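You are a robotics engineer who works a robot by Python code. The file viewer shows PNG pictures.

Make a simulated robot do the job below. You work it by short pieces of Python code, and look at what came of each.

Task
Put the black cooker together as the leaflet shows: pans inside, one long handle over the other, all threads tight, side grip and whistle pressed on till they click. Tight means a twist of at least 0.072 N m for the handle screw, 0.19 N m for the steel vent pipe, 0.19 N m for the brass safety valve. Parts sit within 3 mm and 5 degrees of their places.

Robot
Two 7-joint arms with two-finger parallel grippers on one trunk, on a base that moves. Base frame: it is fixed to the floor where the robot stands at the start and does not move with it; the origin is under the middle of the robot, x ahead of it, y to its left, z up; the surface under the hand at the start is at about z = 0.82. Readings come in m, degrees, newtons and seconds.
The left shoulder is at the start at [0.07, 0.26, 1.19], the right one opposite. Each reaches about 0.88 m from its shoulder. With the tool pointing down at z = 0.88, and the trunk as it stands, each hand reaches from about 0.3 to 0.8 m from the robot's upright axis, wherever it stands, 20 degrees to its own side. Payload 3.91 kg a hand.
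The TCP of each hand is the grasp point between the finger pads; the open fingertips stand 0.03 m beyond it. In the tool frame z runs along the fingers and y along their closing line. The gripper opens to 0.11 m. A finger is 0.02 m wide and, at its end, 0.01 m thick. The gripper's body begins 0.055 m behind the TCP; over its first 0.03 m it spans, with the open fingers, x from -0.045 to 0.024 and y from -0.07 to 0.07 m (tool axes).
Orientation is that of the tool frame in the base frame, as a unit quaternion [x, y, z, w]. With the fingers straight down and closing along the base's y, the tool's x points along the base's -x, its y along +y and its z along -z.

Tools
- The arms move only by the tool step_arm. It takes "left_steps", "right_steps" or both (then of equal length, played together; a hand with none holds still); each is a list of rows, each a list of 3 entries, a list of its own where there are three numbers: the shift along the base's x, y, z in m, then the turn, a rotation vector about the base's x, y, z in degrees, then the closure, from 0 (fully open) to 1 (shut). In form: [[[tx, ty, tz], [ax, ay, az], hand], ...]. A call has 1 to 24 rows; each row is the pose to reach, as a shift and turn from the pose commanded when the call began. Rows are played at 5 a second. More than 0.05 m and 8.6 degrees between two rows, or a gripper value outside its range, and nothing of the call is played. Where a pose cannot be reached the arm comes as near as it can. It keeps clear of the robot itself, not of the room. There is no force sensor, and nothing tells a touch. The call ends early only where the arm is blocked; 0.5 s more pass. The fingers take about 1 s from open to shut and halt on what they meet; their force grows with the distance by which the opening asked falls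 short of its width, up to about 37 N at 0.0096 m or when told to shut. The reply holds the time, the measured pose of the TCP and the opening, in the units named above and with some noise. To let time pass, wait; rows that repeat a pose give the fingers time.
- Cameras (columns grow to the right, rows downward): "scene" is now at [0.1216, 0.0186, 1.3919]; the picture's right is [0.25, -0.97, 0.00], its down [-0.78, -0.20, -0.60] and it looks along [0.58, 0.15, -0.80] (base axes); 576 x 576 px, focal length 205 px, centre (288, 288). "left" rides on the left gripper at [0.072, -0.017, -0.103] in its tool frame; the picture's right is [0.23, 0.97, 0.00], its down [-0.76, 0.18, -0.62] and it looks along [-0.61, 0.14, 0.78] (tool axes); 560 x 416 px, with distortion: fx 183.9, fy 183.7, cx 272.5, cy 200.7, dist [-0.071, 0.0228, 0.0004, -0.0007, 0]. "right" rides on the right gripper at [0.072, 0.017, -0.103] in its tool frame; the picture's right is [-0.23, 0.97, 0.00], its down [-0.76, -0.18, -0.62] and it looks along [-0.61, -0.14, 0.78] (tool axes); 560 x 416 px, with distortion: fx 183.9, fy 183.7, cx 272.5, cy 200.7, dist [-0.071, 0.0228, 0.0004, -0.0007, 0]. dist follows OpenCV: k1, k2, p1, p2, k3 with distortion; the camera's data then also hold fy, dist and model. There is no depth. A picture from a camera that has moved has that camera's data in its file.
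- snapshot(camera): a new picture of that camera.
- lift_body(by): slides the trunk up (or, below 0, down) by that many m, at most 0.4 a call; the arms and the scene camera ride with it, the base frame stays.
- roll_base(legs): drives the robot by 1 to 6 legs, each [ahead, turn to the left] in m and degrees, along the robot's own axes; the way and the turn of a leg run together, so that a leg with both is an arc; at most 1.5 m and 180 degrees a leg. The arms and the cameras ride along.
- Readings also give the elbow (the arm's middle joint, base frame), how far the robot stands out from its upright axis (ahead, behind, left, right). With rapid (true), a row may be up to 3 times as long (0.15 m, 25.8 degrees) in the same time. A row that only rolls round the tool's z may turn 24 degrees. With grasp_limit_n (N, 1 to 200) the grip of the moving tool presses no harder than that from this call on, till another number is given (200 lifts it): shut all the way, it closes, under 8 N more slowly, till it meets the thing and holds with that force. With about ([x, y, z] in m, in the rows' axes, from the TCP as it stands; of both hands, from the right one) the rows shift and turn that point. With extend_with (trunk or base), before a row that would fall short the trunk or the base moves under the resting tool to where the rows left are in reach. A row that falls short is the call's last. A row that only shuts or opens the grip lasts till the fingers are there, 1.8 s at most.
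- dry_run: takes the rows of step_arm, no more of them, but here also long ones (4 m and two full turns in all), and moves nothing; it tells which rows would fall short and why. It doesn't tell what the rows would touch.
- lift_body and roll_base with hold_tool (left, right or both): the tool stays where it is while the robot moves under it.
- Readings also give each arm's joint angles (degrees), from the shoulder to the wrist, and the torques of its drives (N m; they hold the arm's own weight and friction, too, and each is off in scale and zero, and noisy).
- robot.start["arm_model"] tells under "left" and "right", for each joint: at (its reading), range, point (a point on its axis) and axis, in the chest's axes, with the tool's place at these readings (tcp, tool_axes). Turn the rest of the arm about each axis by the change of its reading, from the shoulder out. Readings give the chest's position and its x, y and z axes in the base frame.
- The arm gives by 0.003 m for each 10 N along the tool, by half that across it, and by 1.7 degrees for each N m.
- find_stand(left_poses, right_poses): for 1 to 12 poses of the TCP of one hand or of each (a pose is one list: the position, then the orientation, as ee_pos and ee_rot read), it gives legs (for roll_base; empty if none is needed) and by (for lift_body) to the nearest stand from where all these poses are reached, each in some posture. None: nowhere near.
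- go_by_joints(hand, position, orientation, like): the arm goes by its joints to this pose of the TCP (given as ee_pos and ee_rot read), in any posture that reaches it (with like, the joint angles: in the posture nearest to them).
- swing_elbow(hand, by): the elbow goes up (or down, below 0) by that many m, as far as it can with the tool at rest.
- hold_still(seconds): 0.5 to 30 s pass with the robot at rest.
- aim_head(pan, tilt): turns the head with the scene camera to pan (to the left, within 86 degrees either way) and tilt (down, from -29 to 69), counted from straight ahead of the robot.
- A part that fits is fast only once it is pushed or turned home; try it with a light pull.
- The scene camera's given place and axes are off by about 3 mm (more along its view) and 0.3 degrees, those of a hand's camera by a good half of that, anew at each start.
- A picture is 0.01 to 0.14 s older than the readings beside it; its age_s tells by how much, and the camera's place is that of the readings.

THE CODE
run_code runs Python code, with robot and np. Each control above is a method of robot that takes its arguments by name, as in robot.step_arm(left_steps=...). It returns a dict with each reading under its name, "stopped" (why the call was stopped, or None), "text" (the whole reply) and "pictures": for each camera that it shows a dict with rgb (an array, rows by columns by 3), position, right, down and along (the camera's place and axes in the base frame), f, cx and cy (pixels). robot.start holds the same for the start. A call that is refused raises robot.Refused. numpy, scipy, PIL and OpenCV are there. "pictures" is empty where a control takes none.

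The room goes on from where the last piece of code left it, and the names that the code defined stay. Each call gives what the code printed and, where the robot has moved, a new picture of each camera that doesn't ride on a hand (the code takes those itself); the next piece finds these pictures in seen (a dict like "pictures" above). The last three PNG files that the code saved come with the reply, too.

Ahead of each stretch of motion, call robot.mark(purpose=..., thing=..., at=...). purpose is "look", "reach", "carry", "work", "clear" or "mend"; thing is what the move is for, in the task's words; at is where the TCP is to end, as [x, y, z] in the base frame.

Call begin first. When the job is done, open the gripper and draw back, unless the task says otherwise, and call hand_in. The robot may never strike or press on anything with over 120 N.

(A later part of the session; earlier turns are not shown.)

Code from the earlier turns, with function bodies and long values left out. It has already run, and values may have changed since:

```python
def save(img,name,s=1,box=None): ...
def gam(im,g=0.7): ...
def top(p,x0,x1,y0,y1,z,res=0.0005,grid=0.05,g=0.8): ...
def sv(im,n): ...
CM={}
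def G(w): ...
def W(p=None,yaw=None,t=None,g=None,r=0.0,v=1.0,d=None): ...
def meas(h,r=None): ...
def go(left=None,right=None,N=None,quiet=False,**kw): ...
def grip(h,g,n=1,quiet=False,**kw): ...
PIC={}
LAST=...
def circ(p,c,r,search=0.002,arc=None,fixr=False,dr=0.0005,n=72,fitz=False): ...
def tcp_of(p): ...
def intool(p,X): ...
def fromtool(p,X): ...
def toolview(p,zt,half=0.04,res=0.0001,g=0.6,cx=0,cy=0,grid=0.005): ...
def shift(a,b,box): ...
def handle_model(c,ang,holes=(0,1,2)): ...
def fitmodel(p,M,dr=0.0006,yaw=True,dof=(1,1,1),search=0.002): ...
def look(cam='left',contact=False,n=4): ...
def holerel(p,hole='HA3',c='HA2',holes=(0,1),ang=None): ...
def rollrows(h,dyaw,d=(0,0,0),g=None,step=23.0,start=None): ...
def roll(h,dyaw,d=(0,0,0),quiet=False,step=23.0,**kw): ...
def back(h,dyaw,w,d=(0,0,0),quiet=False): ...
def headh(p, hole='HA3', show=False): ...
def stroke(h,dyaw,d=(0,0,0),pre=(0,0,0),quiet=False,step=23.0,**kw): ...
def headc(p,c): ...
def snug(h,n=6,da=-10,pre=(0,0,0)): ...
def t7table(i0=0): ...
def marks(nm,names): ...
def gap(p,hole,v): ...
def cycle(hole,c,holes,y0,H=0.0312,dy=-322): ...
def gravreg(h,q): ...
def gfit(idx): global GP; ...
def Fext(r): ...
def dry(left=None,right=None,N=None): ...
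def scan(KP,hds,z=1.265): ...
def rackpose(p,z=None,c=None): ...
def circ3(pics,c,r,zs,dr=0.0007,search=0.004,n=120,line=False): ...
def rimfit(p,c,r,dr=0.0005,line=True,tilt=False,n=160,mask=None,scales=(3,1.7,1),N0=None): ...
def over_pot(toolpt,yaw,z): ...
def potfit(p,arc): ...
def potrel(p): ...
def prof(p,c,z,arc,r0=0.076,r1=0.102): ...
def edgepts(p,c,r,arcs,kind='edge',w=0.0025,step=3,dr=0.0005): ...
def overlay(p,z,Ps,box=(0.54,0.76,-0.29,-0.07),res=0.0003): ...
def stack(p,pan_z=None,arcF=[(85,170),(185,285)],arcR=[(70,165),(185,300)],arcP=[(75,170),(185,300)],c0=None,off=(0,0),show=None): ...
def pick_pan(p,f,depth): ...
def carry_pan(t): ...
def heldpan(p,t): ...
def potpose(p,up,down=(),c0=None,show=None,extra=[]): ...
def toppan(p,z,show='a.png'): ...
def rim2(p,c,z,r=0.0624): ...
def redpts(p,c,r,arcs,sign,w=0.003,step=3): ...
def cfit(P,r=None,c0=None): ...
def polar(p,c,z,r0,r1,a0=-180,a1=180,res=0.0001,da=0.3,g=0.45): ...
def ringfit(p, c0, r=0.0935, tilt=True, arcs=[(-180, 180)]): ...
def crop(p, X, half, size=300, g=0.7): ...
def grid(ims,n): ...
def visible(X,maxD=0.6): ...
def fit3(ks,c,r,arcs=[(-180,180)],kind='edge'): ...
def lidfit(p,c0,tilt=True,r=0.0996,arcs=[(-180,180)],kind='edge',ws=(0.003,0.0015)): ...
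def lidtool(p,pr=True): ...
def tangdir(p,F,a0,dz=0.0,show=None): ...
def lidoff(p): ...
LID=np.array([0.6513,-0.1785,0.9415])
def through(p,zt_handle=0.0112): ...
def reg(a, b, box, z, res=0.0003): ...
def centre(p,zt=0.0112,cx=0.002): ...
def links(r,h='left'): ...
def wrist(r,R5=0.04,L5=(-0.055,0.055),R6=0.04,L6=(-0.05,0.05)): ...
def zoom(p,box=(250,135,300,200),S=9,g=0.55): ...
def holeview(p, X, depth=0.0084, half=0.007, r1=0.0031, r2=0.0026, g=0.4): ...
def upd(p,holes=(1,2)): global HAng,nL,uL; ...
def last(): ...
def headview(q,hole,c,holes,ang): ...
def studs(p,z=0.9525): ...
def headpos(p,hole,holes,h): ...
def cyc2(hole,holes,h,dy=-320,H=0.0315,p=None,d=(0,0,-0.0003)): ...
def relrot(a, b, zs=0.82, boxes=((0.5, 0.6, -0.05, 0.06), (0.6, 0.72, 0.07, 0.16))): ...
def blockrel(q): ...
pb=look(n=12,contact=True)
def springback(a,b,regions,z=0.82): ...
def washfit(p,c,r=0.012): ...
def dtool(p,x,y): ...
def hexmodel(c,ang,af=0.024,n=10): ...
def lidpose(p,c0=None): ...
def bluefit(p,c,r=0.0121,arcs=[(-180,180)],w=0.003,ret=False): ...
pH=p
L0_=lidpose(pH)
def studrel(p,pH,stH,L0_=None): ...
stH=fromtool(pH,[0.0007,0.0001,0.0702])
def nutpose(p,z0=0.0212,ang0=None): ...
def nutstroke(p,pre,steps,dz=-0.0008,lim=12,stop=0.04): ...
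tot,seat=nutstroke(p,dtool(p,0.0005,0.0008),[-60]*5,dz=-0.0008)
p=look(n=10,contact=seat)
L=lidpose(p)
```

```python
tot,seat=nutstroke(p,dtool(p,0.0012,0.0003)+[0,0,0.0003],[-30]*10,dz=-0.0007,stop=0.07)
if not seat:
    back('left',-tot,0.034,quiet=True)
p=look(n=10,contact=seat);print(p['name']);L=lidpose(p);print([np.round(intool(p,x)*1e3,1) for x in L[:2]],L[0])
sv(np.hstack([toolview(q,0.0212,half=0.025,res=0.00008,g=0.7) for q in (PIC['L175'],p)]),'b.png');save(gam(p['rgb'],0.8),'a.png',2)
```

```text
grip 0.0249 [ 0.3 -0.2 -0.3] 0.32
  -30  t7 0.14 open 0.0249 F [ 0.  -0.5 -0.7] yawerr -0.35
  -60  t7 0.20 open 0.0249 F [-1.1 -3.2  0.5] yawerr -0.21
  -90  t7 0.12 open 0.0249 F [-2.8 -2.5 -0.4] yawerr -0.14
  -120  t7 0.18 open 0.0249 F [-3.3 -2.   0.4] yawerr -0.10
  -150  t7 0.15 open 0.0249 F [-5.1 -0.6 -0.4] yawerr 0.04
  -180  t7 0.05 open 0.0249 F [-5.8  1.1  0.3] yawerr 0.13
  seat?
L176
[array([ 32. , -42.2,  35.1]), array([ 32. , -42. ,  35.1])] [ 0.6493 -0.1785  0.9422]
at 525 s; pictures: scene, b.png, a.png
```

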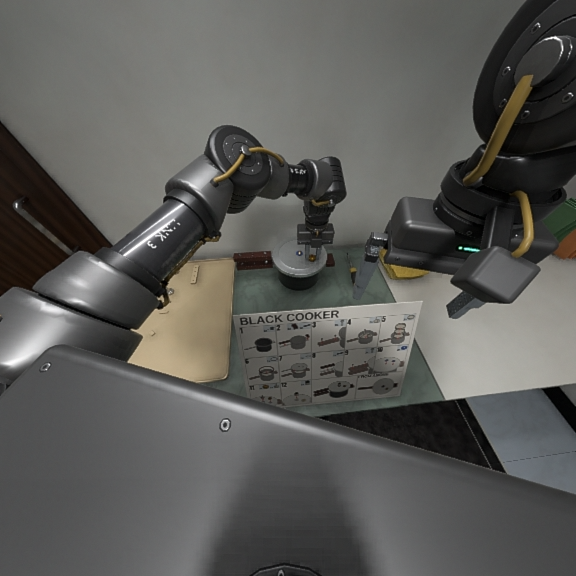

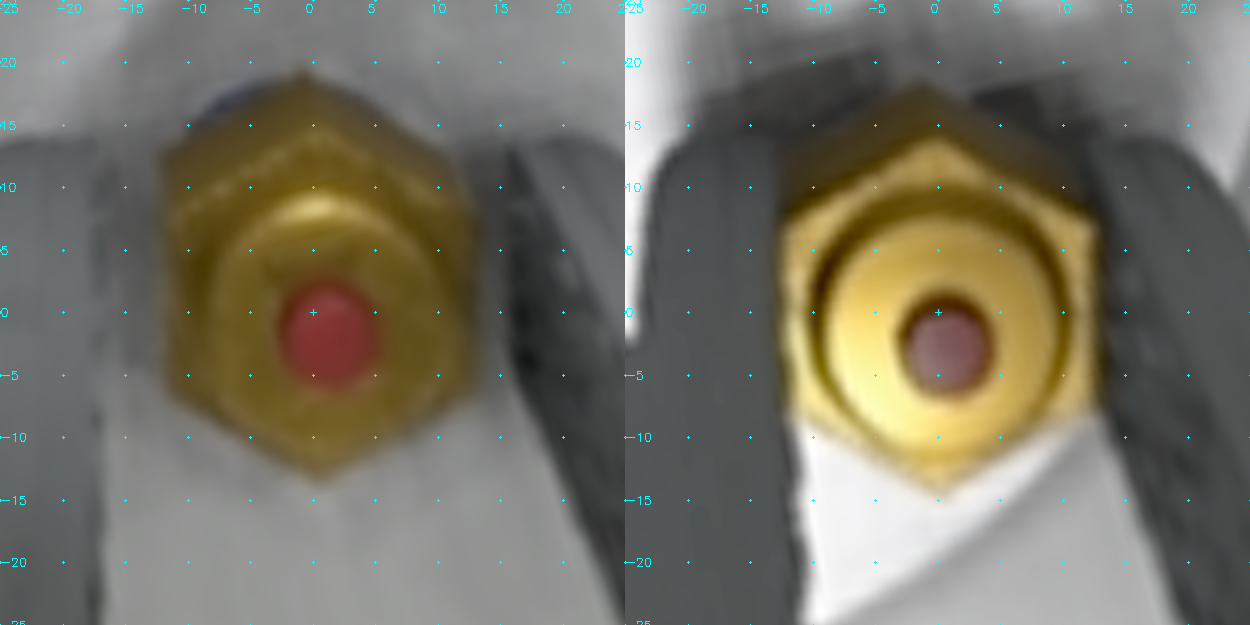

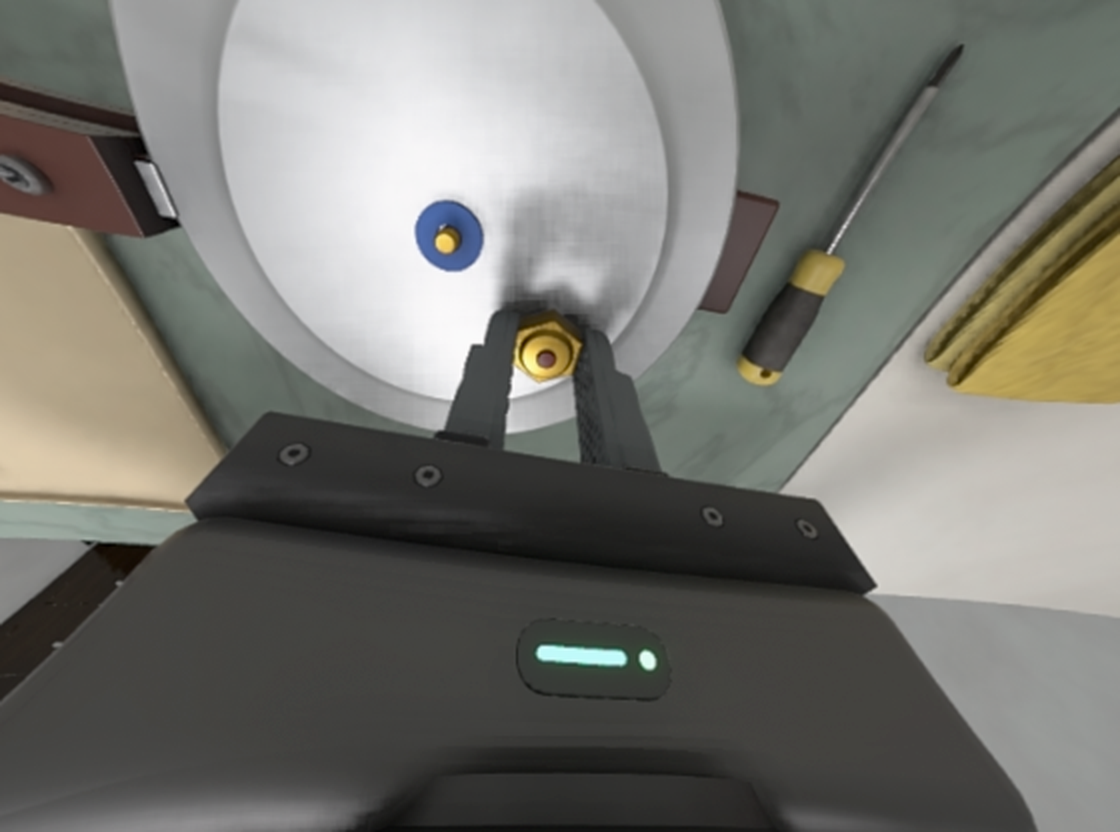

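```python
def liddir_from_valve(p):
    t=tcp_of(p);a=np.radians(LD[0]+138.7+180);c=t+[0.0531*np.cos(a),0.0531*np.sin(a),0];c[2]=t[2]-0.0351+0.0014
    B=bluefit(p,c,w=0.004);B=bluefit(p,B[0],w=0.002);d=B[0]-t;return (np.degrees(np.arctan2(d[1],d[0]))-180)%360-138.7
LD=[83.8];LD[0]=liddir_from_valve(p);print('lid dir',LD)
grip('left',1.0,quiet=True,grasp_limit_n=200);print(LAST['left_opening'],LAST['left_joint torques'][6])
hist=[]
for i in range(8):
    roll('left',-10,d=(0,0,-0.0008 if i<2 else 0),quiet=True);t7=LAST['left_joint torques'][6];q=look(n=3,contact=True);ld=liddir_from_valve(q);hist.append(t7)
    print('%.0f t7 %.2f open %.4f lid %.2f F'%(CM['left']['yaw'],t7,LAST['left_opening'],ld),np.round(Fext(LAST)[0],1),'yawerr %.2f'%(meas('left')[1]-CM['left']['yaw']))
    if t7<-0.08 or ld<LD[0]-1.5: break
```

```text
lid dir [np.float64(84.81613840522206)]
0.0242 0.05
-200 t7 -0.13 open 0.0242 lid 84.76 F [-3.4 -0.9 -2.6] yawerr 0.30
at 527 s; pictures: scene
```

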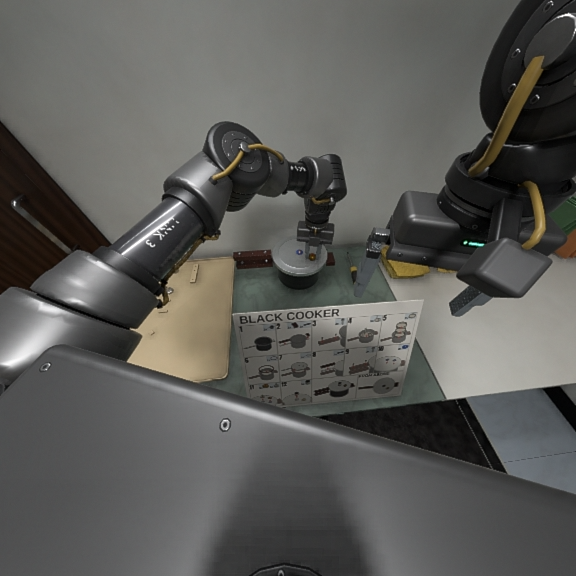

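```python
pa=look(n=10,contact=True)
LAST=robot.hold_still(seconds=0.5);print('held t7',LAST['left_joint torques'][6]);pa2=look(n=10,contact=True)
assert LAST['left_joint torques'][6]<-0.02
robot.mark(purpose='clear',thing='brass safety valve',at=[0.612,-0.216,1.01])
grip('left',G(0.036),quiet=True);print('released t7',LAST['left_joint torques'][6]);pb=look(n=10,contact=True)
R_=[(0.45,0.76,-0.52,-0.33,0.825),(0.35,0.55,-0.05,0.15,0.825)]
print(springback(pa,pa2,R_),springback(pa2,pb,R_))
print('lid',liddir_from_valve(pb))
sv(np.hstack([toolview(q,0.0212,half=0.025,res=0.00008,g=0.7) for q in (pa,pb)]),'b.png')
```

```text
held t7 0.07
Traceback (most recent call last):
  File "code192", line 3, in <module>
    assert LAST['left_joint torques'][6]<-0.02
           ^^^^^^^^^^^^^^^^^^^^^^^^^^^^^^^^^^^
AssertionError
at 527 s; pictures: scene
```

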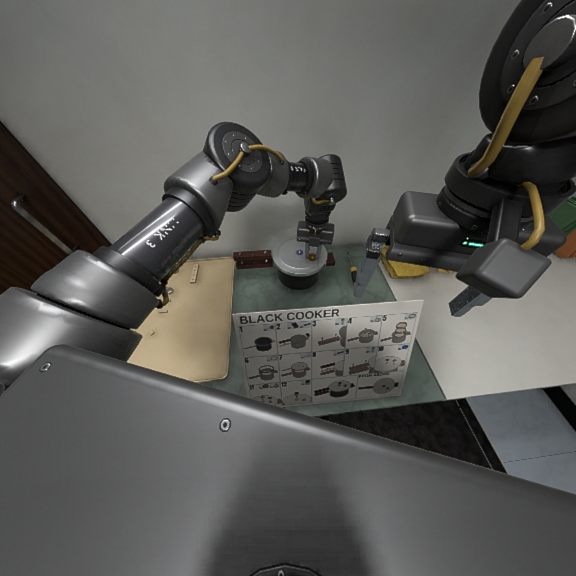

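```python
R_=[(0.45,0.76,-0.52,-0.33,0.825),(0.35,0.55,-0.05,0.15,0.825)]
print(springback(pa,pa2,R_))
robot.mark(purpose='work',thing='brass safety valve',at=[0.6125,-0.2155,0.976])
hist=[]
for i in range(8):
    roll('left',-6,d=(0,0,-0.0006 if i<2 else 0),quiet=True);t7=LAST['left_joint torques'][6];q=look(n=3,contact=True);ld=liddir_from_valve(q);hist.append(t7)
    print('%.0f t7 %.2f open %.4f lid %.2f F'%(CM['left']['yaw'],t7,LAST['left_opening'],ld),np.round(Fext(LAST)[0],1),'yawerr %.2f'%(meas('left')[1]-CM['left']['yaw']))
    if (len(hist)>1 and np.mean(hist[-2:])<-0.11) or t7<-0.25 or ld<LD[0]-1.5: break
```

```text
(array([-0.396, -0.863, -0.458, -0.124,  0.071, -0.012]), 66751, np.float64(1.26))
-206 t7 -0.31 open 0.0242 lid 84.28 F [-1.9 -0.9 -3.3] yawerr 0.71
at 528 s; pictures: scene
```

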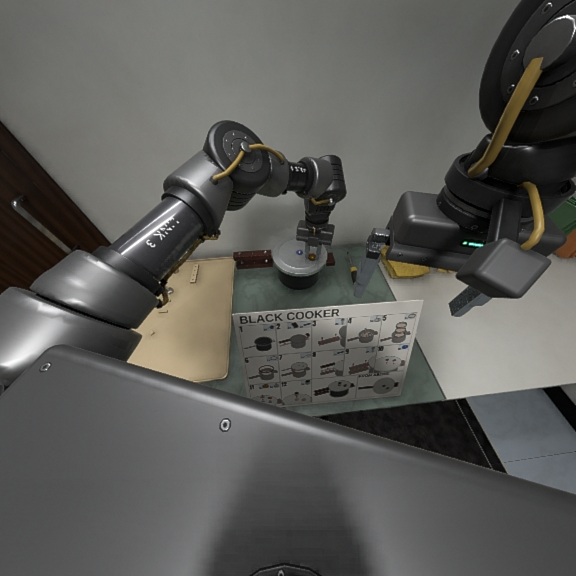

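```python
robot.mark(purpose='clear',thing='brass safety valve',at=[0.612,-0.216,1.01])
grip('left',G(0.036),quiet=True);print('released t7',LAST['left_joint torques'][6])
go(left=[W(d=[0,0,0.03])],quiet=True)
p=look(n=8);print(p['name'],lidpose(p));save(gam(p['rgb'],0.8),'b.png',2)
for k in ('L160','L157','L149'):
    q=PIC[k];best=None
    for a0 in (-30,-20,-10,0,10,20):
        T,dy,s,n=fitmodel(q,hexmodel([0.6515,0.324,0.8355],a0,0.0245),dof=(1,1,0),dr=0.0004,search=0.004)
        if best is None or s>best[0]: best=(round(s,2),np.round(T([0.6515,0.324,0.8355]),4),round(a0+dy,1))
    print(k,best)
```

```text
released t7 0.24
L181 (array([ 0.6493, -0.1782,  0.9415]), array([ 0.6494, -0.1785,  0.9416]), 'mad 0.12 n 75', 'mad 0.05 n 97')
L160 (np.float64(5.03), array([0.6519, 0.3274, 0.8355]), np.float64(25.6))
L157 (np.float64(5.08), array([0.6499, 0.3246, 0.8355]), np.float64(-34.6))
L149 (np.float64(1.96), array([0.6506, 0.3241, 0.8355]), np.float64(25.5))
at 530 s; pictures: scene, b.png
```

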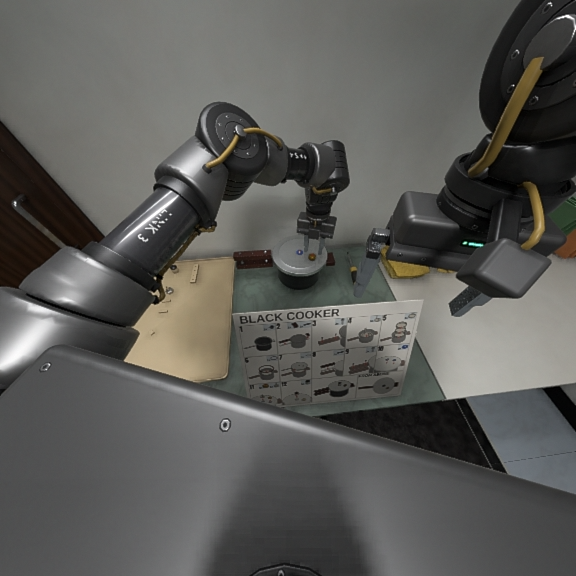

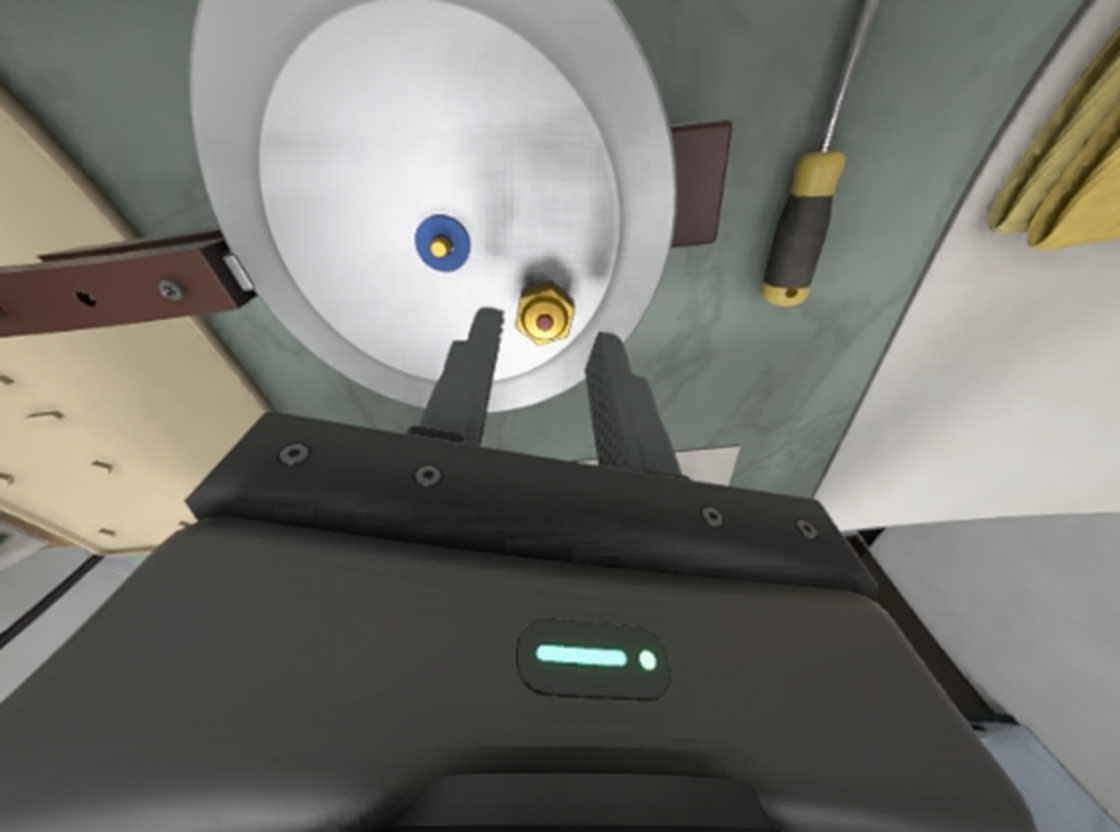

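```python
VP=np.array([0.6519,0.3274,0.8355])
robot.mark(purpose='reach',thing='steel vent pipe',at=[0.6519,0.3274,0.857])
path=[W(p=[0.618,-0.14,1.018],r=0.03),W(p=[0.64,0.15,1.005],yaw=-145,g=G(0.038),r=0.07),W(p=[0.651,0.3265,0.94],yaw=-124.5,r=0.03),W(p=[0.651,0.3265,0.880],v=0.7)]
assert dry(left=path)
go(left=path)
p=look(n=10);print(p['name'],tcp_of(p));save(gam(p['rgb'],0.7),'a.png',2)
T,dy,s,n=fitmodel(p,hexmodel(VP,25.5,0.0247),dof=(1,1,0),dr=0.0004,search=0.003);print(T(VP),25.5+dy,s,np.round(intool(p,T(VP))*1e3,1))
sv(toolview(p,tcp_of(p)[2]-0.836,half=0.025,res=0.00007,g=0.7),'b.png')
```

```text
16 rows: every row is in reach
left p [0.6514 0.3273 0.8782] err mm [ 0.4  0.8 -1.8] yaw -124.5 (0.04) tilt [-0.1  -0.05] open 0.0375 
   q [94.0, 66.7, -122.5, 85.1, -61.3, 4.0, 9.5] tq [14.53, -2.51, 6.12, -0.1, 0.06, -0.03, 0.2] elb [0.4724, 0.44, 1.2527]
   t 533.3 chest [0.0003, 0.0001, 1.26] stopped None
L182 [0.6512 0.3272 0.8784]
[0.6511 0.327  0.8355] 25.496662512319265 2.9247973101362907 [-0.2 -0.  42.9]
at 533 s; pictures: scene, a.png, b.png
```

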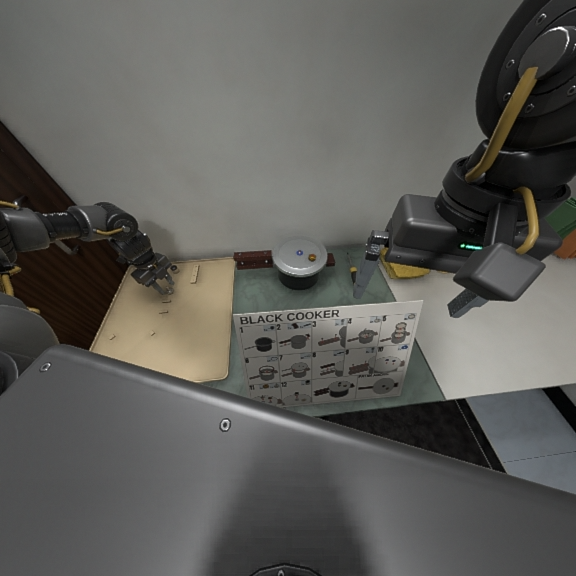

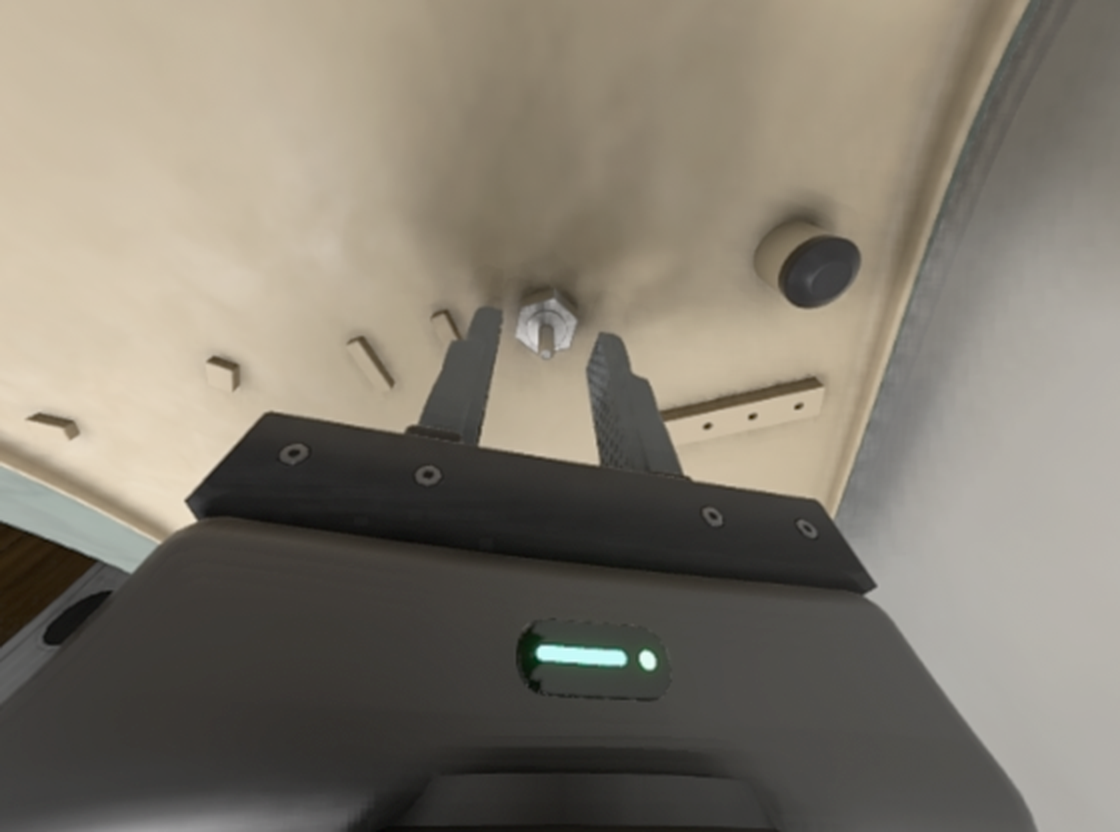

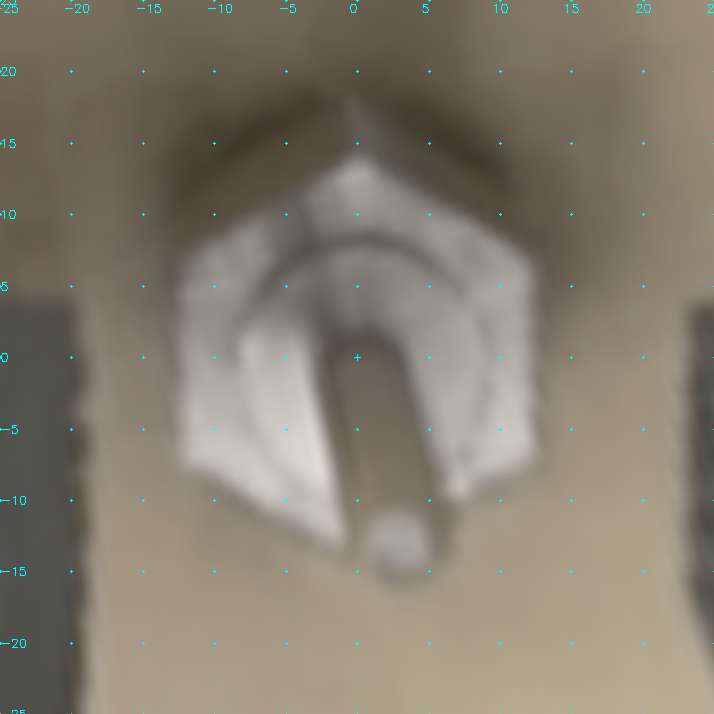

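```python
go(left=[W(d=[0,-0.0002,-0.0211],g=G(0.034),v=0.5)],quiet=True);print(Fext(LAST));grip('left',1.0)
pg=look(n=6,contact=True);print(pg['name'],tcp_of(pg))
assert 0.021<LAST['left_opening']<0.0258
LID[:]=[0.6493,-0.1783,0.9416]
robot.mark(purpose='carry',thing='steel vent pipe',at=[0.6493,-0.1783,0.979])
Ph=np.array([LID[0]-0.0010,LID[1]-0.0008,1.014])
path=[W(d=[0,0,0.05],r=0.025,v=0.7),W(p=[0.645,0.15,1.01],yaw=-75,r=0.07),W(p=[Ph[0],Ph[1]+0.05,1.022],yaw=-6,r=0.04),W(p=Ph,v=0.6)]
assert dry(left=path)
go(left=path)
p=look(n=10);print(p['name'],tcp_of(p));save(gam(p['rgb'],0.8),'a.png',2)
L0_=lidpose(p);print([np.round(intool(p,x)*1e3,1) for x in L0_[:2]],L0_[2:])
zl=intool(p,L0_[0])[2]
B=bluefit(p,fromtool(p,[0,0,zl-0.0014]),arcs=[(80,280)]);print('washer',np.round(intool(p,B[0])*1e3,1),B[1:])
for q in (pg,p):
    c=fromtool(q,[0,0,0.0215]);T,dy,s,n=fitmodel(q,hexmodel(c,q['cmd']['yaw']+90,0.0247),dof=(1,1,0),dr=0.0004);print('hex',np.round(intool(q,T(c))*1e3,1),dy,s)
sv(np.hstack([toolview(p,0.0215,half=0.022,res=0.00007,g=0.7),toolview(p,zl-0.0027,half=0.022,res=0.00007,g=0.7)]),'b.png')
```

```text
(array([-0.3879, -0.1273,  1.9829]), np.float64(0.044533004866818854))
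left p [0.651  0.3274 0.8571] err mm [ 0.   1.1 -1.8] yaw -124.5 (0.04) tilt [-0.2  -0.11] open 0.0243 
   q [90.7, 65.8, -122.5, 83.6, -58.1, 3.7, 9.3] tq [14.53, -2.11, 4.98, -0.82, -0.05, 0.0, 0.25] elb [0.4768, 0.4331, 1.2463]
   t 535.0 chest [0.0004, 0.0, 1.26] stopped None
L183 [0.6505 0.3274 0.8575]
19 rows: every row is in reach
left p [ 0.65   -0.1784  1.0115] err mm [ 1.7  0.7 -2.5] yaw -6.1 (-0.07) tilt [ 0.21 -0.36] open 0.0243 
   q [99.9, -2.4, -120.2, 44.8, -74.8, 28.1, 157.3] tq [25.06, 0.06, 3.61, -2.7, 0.14, -0.01, 0.28] elb [0.4945, 0.0086, 1.3099]
   t 539.3 chest [0.0002, -0.0003, 1.2603] stopped None
L184 [ 0.6499 -0.1786  1.012 ]
[array([ 0.6, -0.1, 69.6]), array([ 0.9, -0. , 70. ])] ('mad 0.15 n 88', 'mad 0.06 n 52')
washer [ 1.4  0.3 68.2] (33, np.float64(0.06))
hex [ 0.8  0.3 21.5] 0.9123906014194022 2.1402211107274844
hex [ 0.8 -0.1 21.5] -0.2860181144983498 2.6064286936623766
at 539 s; pictures: scene, a.png, b.png
```

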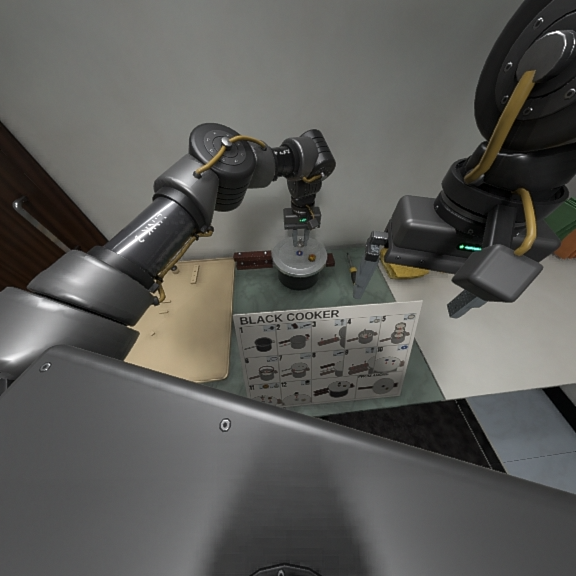

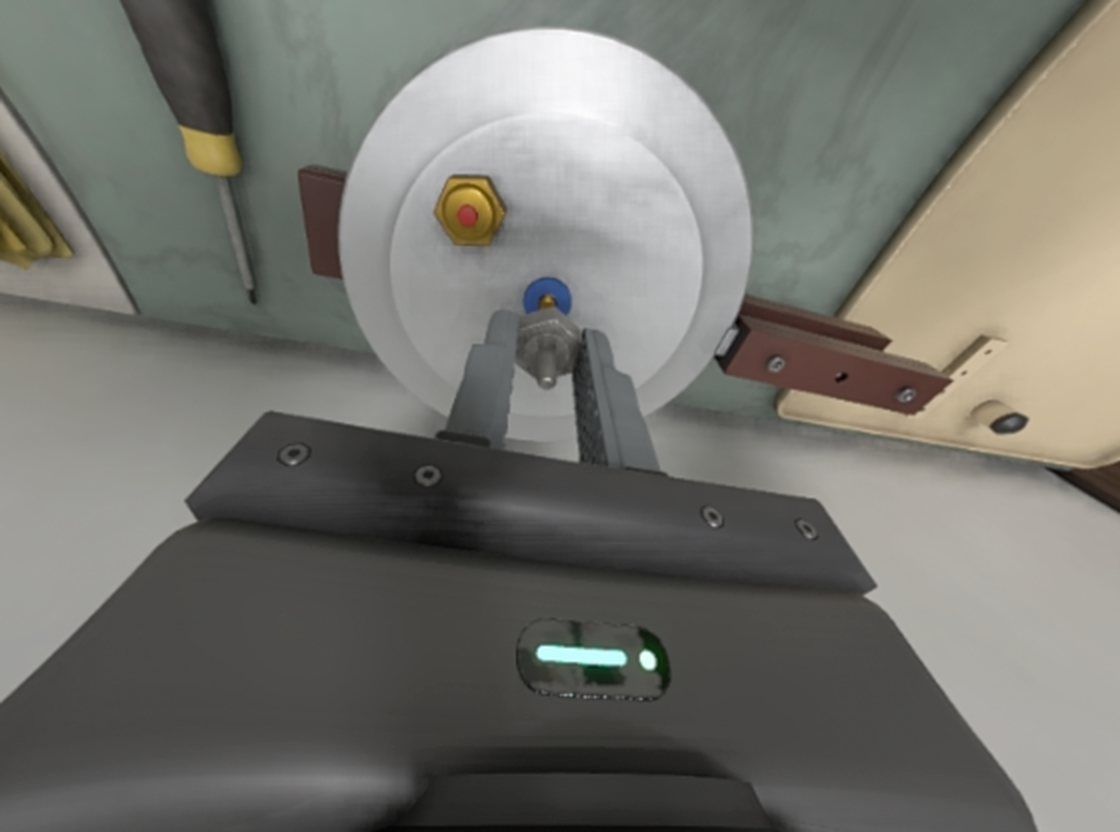

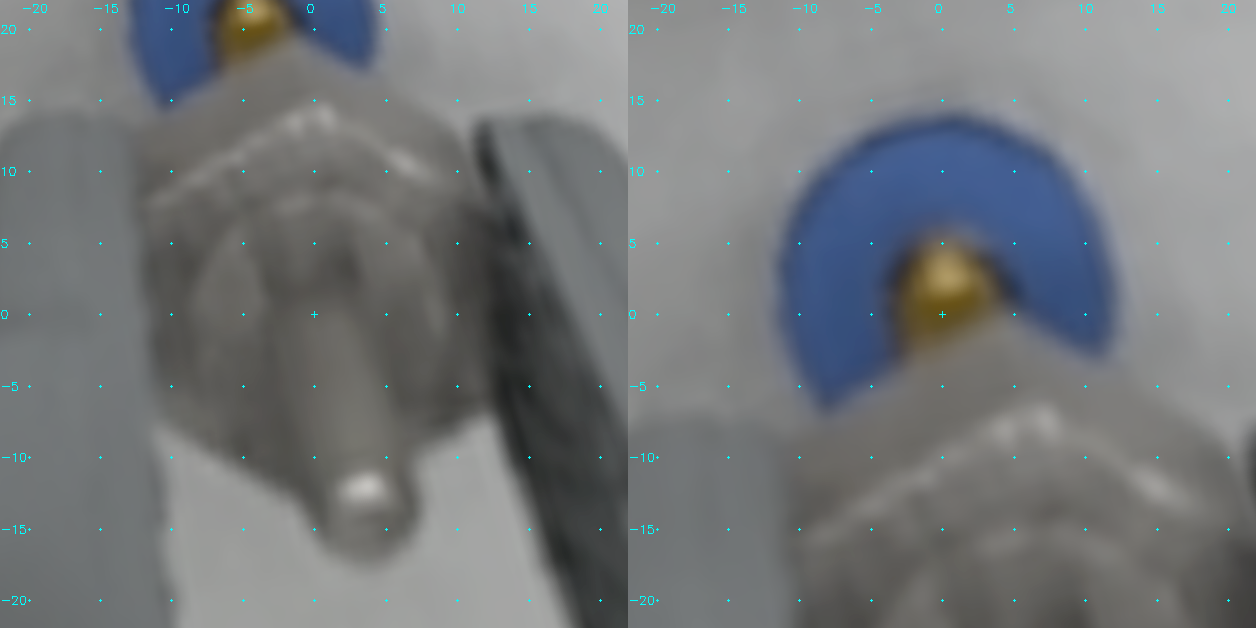

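```python
pH=p;stH=fromtool(pH,[0.0010,0.0,0.0698]);VT=np.array([0.0008,0.0001])
go(left=[W(d=[0,-0.0004,-0.0258],v=0.4)],quiet=True)
p=look(n=8);o=studrel(p,pH,stH,L0_);er=(o[0][:2]+o[1][:2])/2-VT;print(np.round(er*1e3,1))
if np.linalg.norm(er)>0.0007:
    go(left=[W(d=dtool(p,*(er*0.85))+[0,0,-0.0002],v=0.1)],quiet=True)
    p=look(n=8);o=studrel(p,pH,stH,L0_);er=(o[0][:2]+o[1][:2])/2-VT;print(np.round(er*1e3,1))
if np.linalg.norm(er)<0.0009:
    dz=(o[0][2]+o[1][2])/2-0.0385
    go(left=[W(d=dtool(p,*(er*0.6))+[0,0,-dz],v=0.12)],quiet=True);print(Fext(LAST),LAST['left_ee_pos'])
    p=look(n=8,contact=True);o=studrel(p,pH,stH,L0_)
sv(toolview(p,0.0215,half=0.022,res=0.00007,g=0.7),'a.png')
```

```text
stud by outer/inner circle [[1.8, -0.1, 44.2], [2.0, -0.2, 44.3]]
[ 1.1 -0.2]
stud by outer/inner circle [[1.0, -0.2, 43.6], [1.1, -0.2, 43.7]]
[ 0.2 -0.3]
(array([1.1729, 0.1799, 1.1085]), np.float64(0.00439362246304334)) [0.6491, -0.1794, 0.9813]
stud by outer/inner circle [[0.6, 0.0, 39.3], [0.8, -0.1, 39.2]]
at 541 s; pictures: scene, a.png
```

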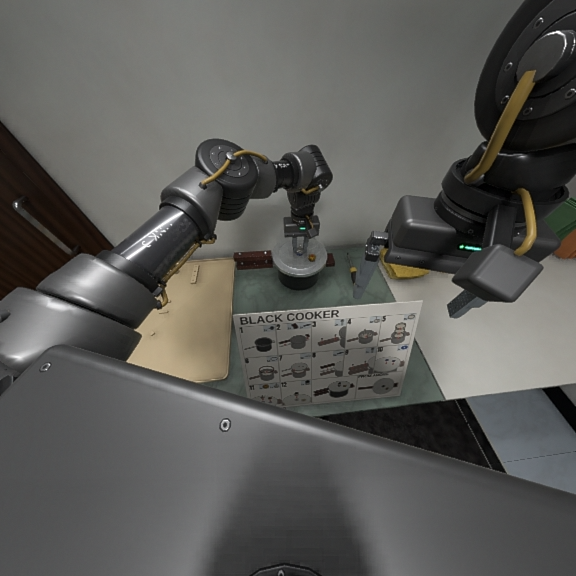

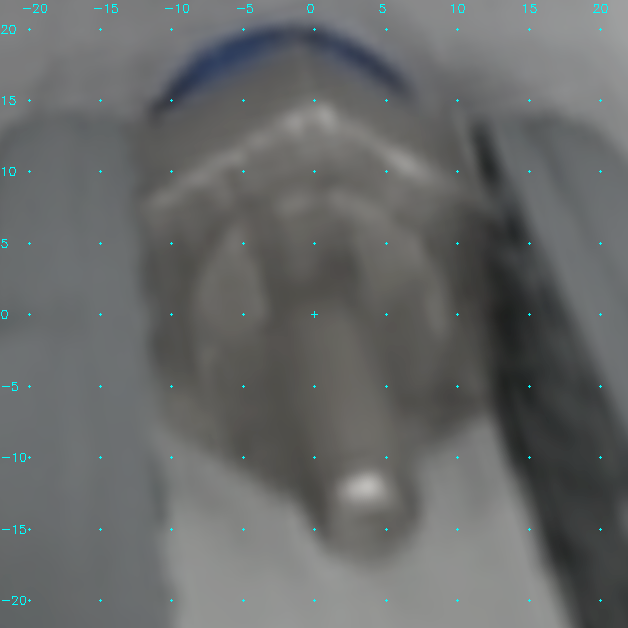

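```python
robot.mark(purpose='work',thing='steel vent pipe',at=[0.6493,-0.1783,0.977])
go(left=[W(d=[0,0,-0.0028],v=0.12)],quiet=True);print(Fext(LAST),LAST['left_ee_pos'])
p=look(n=6,contact=True);o=studrel(p,pH,stH,L0_)
roll('left',-300,d=(0,0,-0.0008),quiet=True);print(Fext(LAST),LAST['left_joint torques'][6],LAST['left_opening'],LAST['left_joint angles'][6])
assert LAST['left_joint torques'][6]>0.0
back('left',300,0.034,quiet=True)
p=look(n=10);print(p['name']);o=studrel(p,pH,stH,L0_)
def dirs(p):
    # directions of the lid (by the valve) and places of both handles' ends
    L=lidpose(p);c=(L[0]+L[1])/2;a=np.radians(LD[0]+138.7);d=circ(p,c+[0.0531*np.cos(a),0.0531*np.sin(a),0.019],0.0039,search=0.004)[0]-c
    return c,np.degrees(np.arctan2(d[1],d[0]))%360-138.7
print(dirs(pH),dirs(p))
sv(toolview(p,0.0215,half=0.022,res=0.00007,g=0.7),'b.png');save(gam(p['rgb'],0.8),'a.png',2)
```

```text
(array([-0.8387,  0.1477, -3.9496]), np.float64(-0.005580626267745886)) [0.649, -0.1794, 0.9813]
stud by outer/inner circle [[0.6, 0.0, 38.7], [0.7, -0.0, 38.7]]
(array([-2.5414,  0.826 , -4.2463]), np.float64(-0.10560002307894714)) 0.13 0.0243 -132.6
L189
stud by outer/inner circle [[-0.1, 0.9, 35.0], [0.2, 0.8, 35.2]]
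(array([ 0.6495, -0.1784,  0.9422]), np.float64(82.96234249958951)) (array([ 0.6503, -0.1786,  0.9439]), np.float64(84.59671084445603))
at 549 s; pictures: scene, b.png, a.png
```

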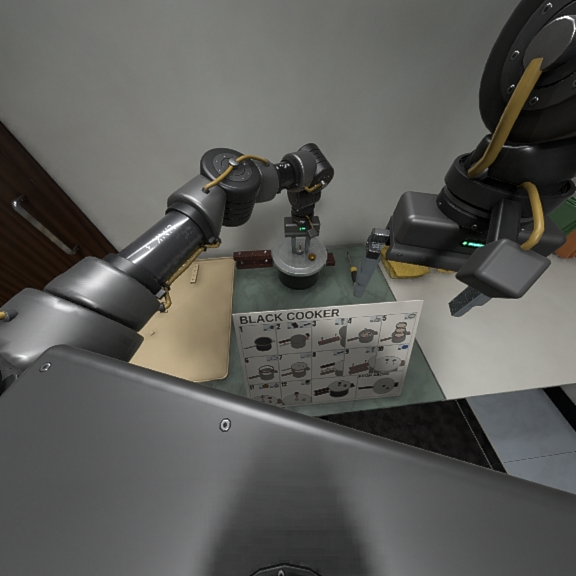

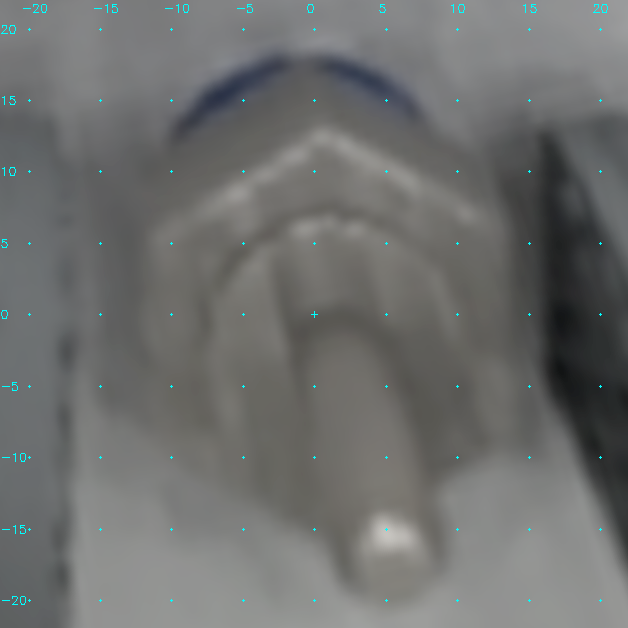

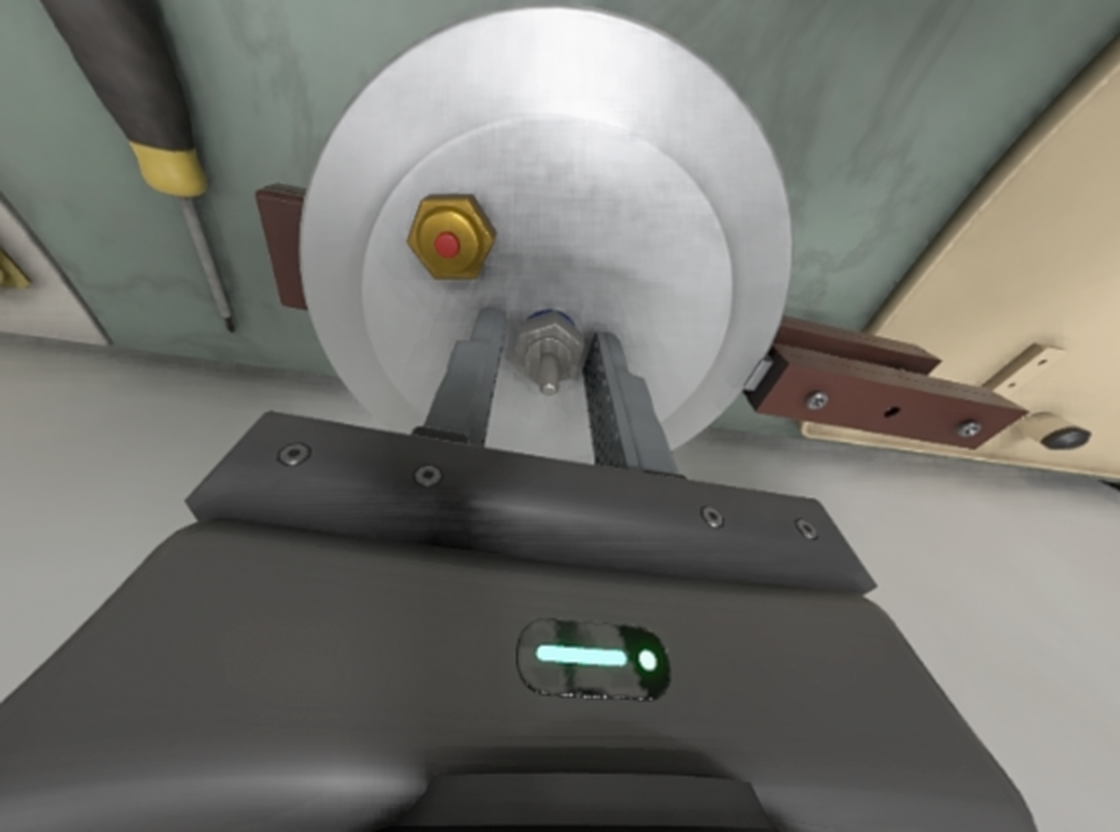

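```python
ims=[toolview(p,0.0215,half=0.022,res=0.0001,g=0.7)]
for steps in ([-300],[-180,-60,-60]):
    m=(o[0]+o[1])/2
    tot,seat=nutstroke(p,dtool(p,(m[0]-0.0001)*0.8,m[1]*0.8)+[0,0,np.clip(0.0362-m[2],-0.001,0.0015)],steps,stop=0.06)
    if seat: break
    back('left',-tot,0.034,quiet=True)
    p=look(n=8);o=studrel(p,pH,stH,L0_);print(dirs(p));ims.append(toolview(p,0.0215,half=0.022,res=0.0001,g=0.7))
sv(np.hstack(ims),'b.png')
```

```text
grip 0.0246 [ 0.9 -0.2 -0.5] 0.3
  -300  t7 0.18 open 0.0246 F [-2.2  1.1  0.2] yawerr -0.10
stud by outer/inner circle [[0.5, 0.4, 35.4], [0.7, 0.3, 35.5]]
(array([ 0.6493, -0.179 ,  0.9432]), np.float64(83.02671212863115))
grip 0.0246 [ 0.6  2.2 -1.5] 0.27
  -180  t7 0.15 open 0.0246 F [-5.6  1.6  1.5] yawerr -0.54
  -240  t7 0.17 open 0.0246 F [-3.   2.9  0.6] yawerr -0.59
  -300  t7 0.21 open 0.0246 F [-2.1  2.9  1.7] yawerr -0.41
stud by outer/inner circle [[-0.0, 0.0, 35.2], [0.2, -0.2, 35.1]]
(array([ 0.6482, -0.1776,  0.9419]), np.float64(83.54244798304896))
at 569 s; pictures: scene, b.png
```

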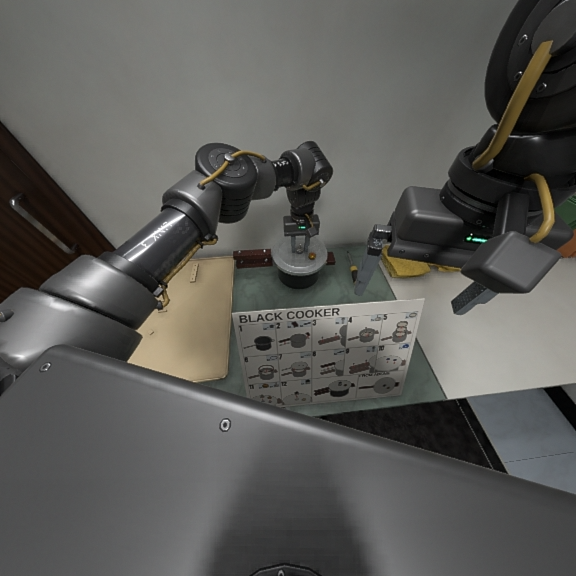

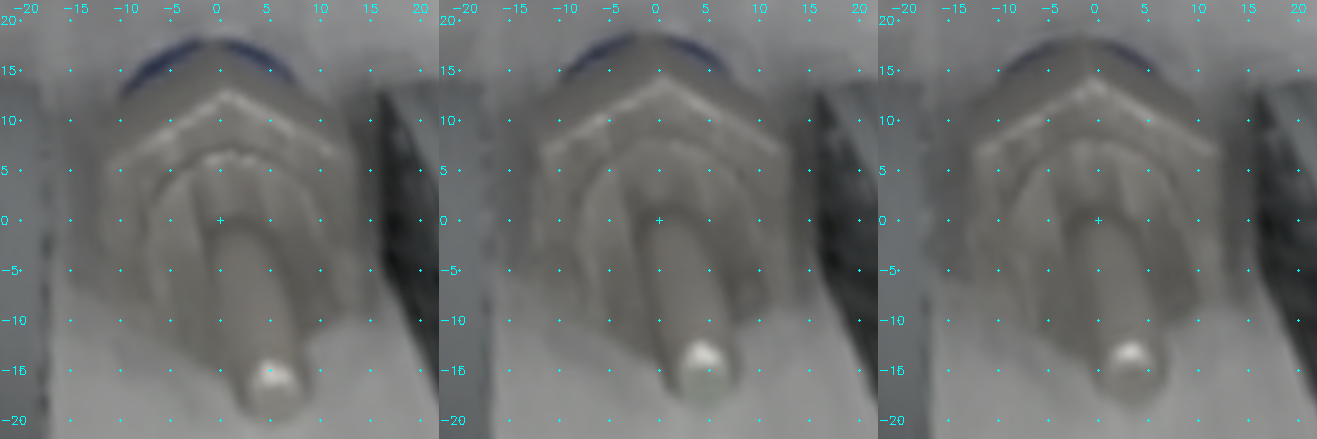

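```python
pS0=look('scene',n=6)
m=(o[0]+o[1])/2
go(left=[W(d=dtool(p,m[0]*0.8,m[1]*0.8)+[0,0,0.0004],v=0.2)],quiet=True) if np.linalg.norm(m[:2])>0.0005 else None
grip('left',1.0,quiet=True,grasp_limit_n=200)
def lidturn():
    q=look('scene',n=3)
    try: return shift(pS0,q,(230,244,258,259))-shift(pS0,q,(222,300,250,330))
    except Exception: return None
def step(da,dz=0):
    roll('left',da,d=(0,0,dz),quiet=True);t7=LAST['left_joint torques'][6];ye=meas('left')[1]-CM['left']['yaw']
    print('%.0f t7 %.2f open %.4f F'%(CM['left']['yaw'],t7,LAST['left_opening']),np.round(Fext(LAST)[0],1),'yawerr %.2f'%ye,'handle px',lidturn());return t7
t7=step(-70,-0.001)
if t7>0.06: t7=step(-40,-0.001)
n=0
while t7>0.06 and n<9: t7=step(-15,-0.0003 if n<2 else 0);n+=1
```

```text
-76 t7 0.18 open 0.0245 F [-0.8 -0.3 -3.3] yawerr -0.35 handle px [-0.44  0.02]
-116 t7 0.19 open 0.0245 F [-4.4 -1.1 -4.7] yawerr -0.09 handle px [-0.18  0.21]
-131 t7 0.16 open 0.0245 F [-4.  -1.1 -3.7] yawerr -0.33 handle px [-0.57 -0.31]
-146 t7 0.20 open 0.0245 F [-5.3 -0.2 -4. ] yawerr -0.28 handle px [-0.16 -0.13]
-161 t7 0.19 open 0.0245 F [-5.5 -0.1 -4.3] yawerr -0.47 handle px [-0.34 -0.08]
-176 t7 0.15 open 0.0245 F [-5.1  1.4 -3.5] yawerr -0.10 handle px [-0.36  0.  ]
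-191 t7 -0.08 open 0.0245 F [-5.5  1.3 -4.5] yawerr 0.22 handle px [-0.38 -0.11]
at 574 s; pictures: scene
```

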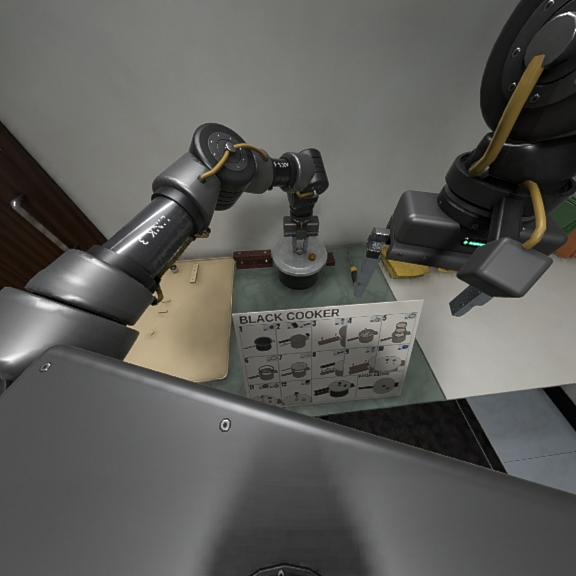

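```python
pa=look(n=8,contact=True)
t7=step(-6,-0.0004)
pb=look(n=8,contact=True)
for q in (pa,pb):
    L=lidpose(q);c=(L[0]+L[1])/2;a=np.radians(83.5);print(np.round(c,4),np.round(tcp_of(q),4))
sv(np.hstack([top(q,0.60,0.72,-0.10,0.02,0.9505,res=0.0002,grid=0.02,g=0.6) for q in (pa,pb)]),'b.png');save(gam(pb['rgb'],0.8),'a.png',2)
```

```text
-197 t7 -0.24 open 0.0245 F [-4.2  1.1 -4.9] yawerr 0.32 handle px [-0.32 -0.24]
[ 0.6491 -0.178   0.9428] [ 0.65   -0.1778  0.9778]
[ 0.6493 -0.1791  0.9421] [ 0.6499 -0.179   0.9772]
at 575 s; pictures: scene, b.png, a.png
```

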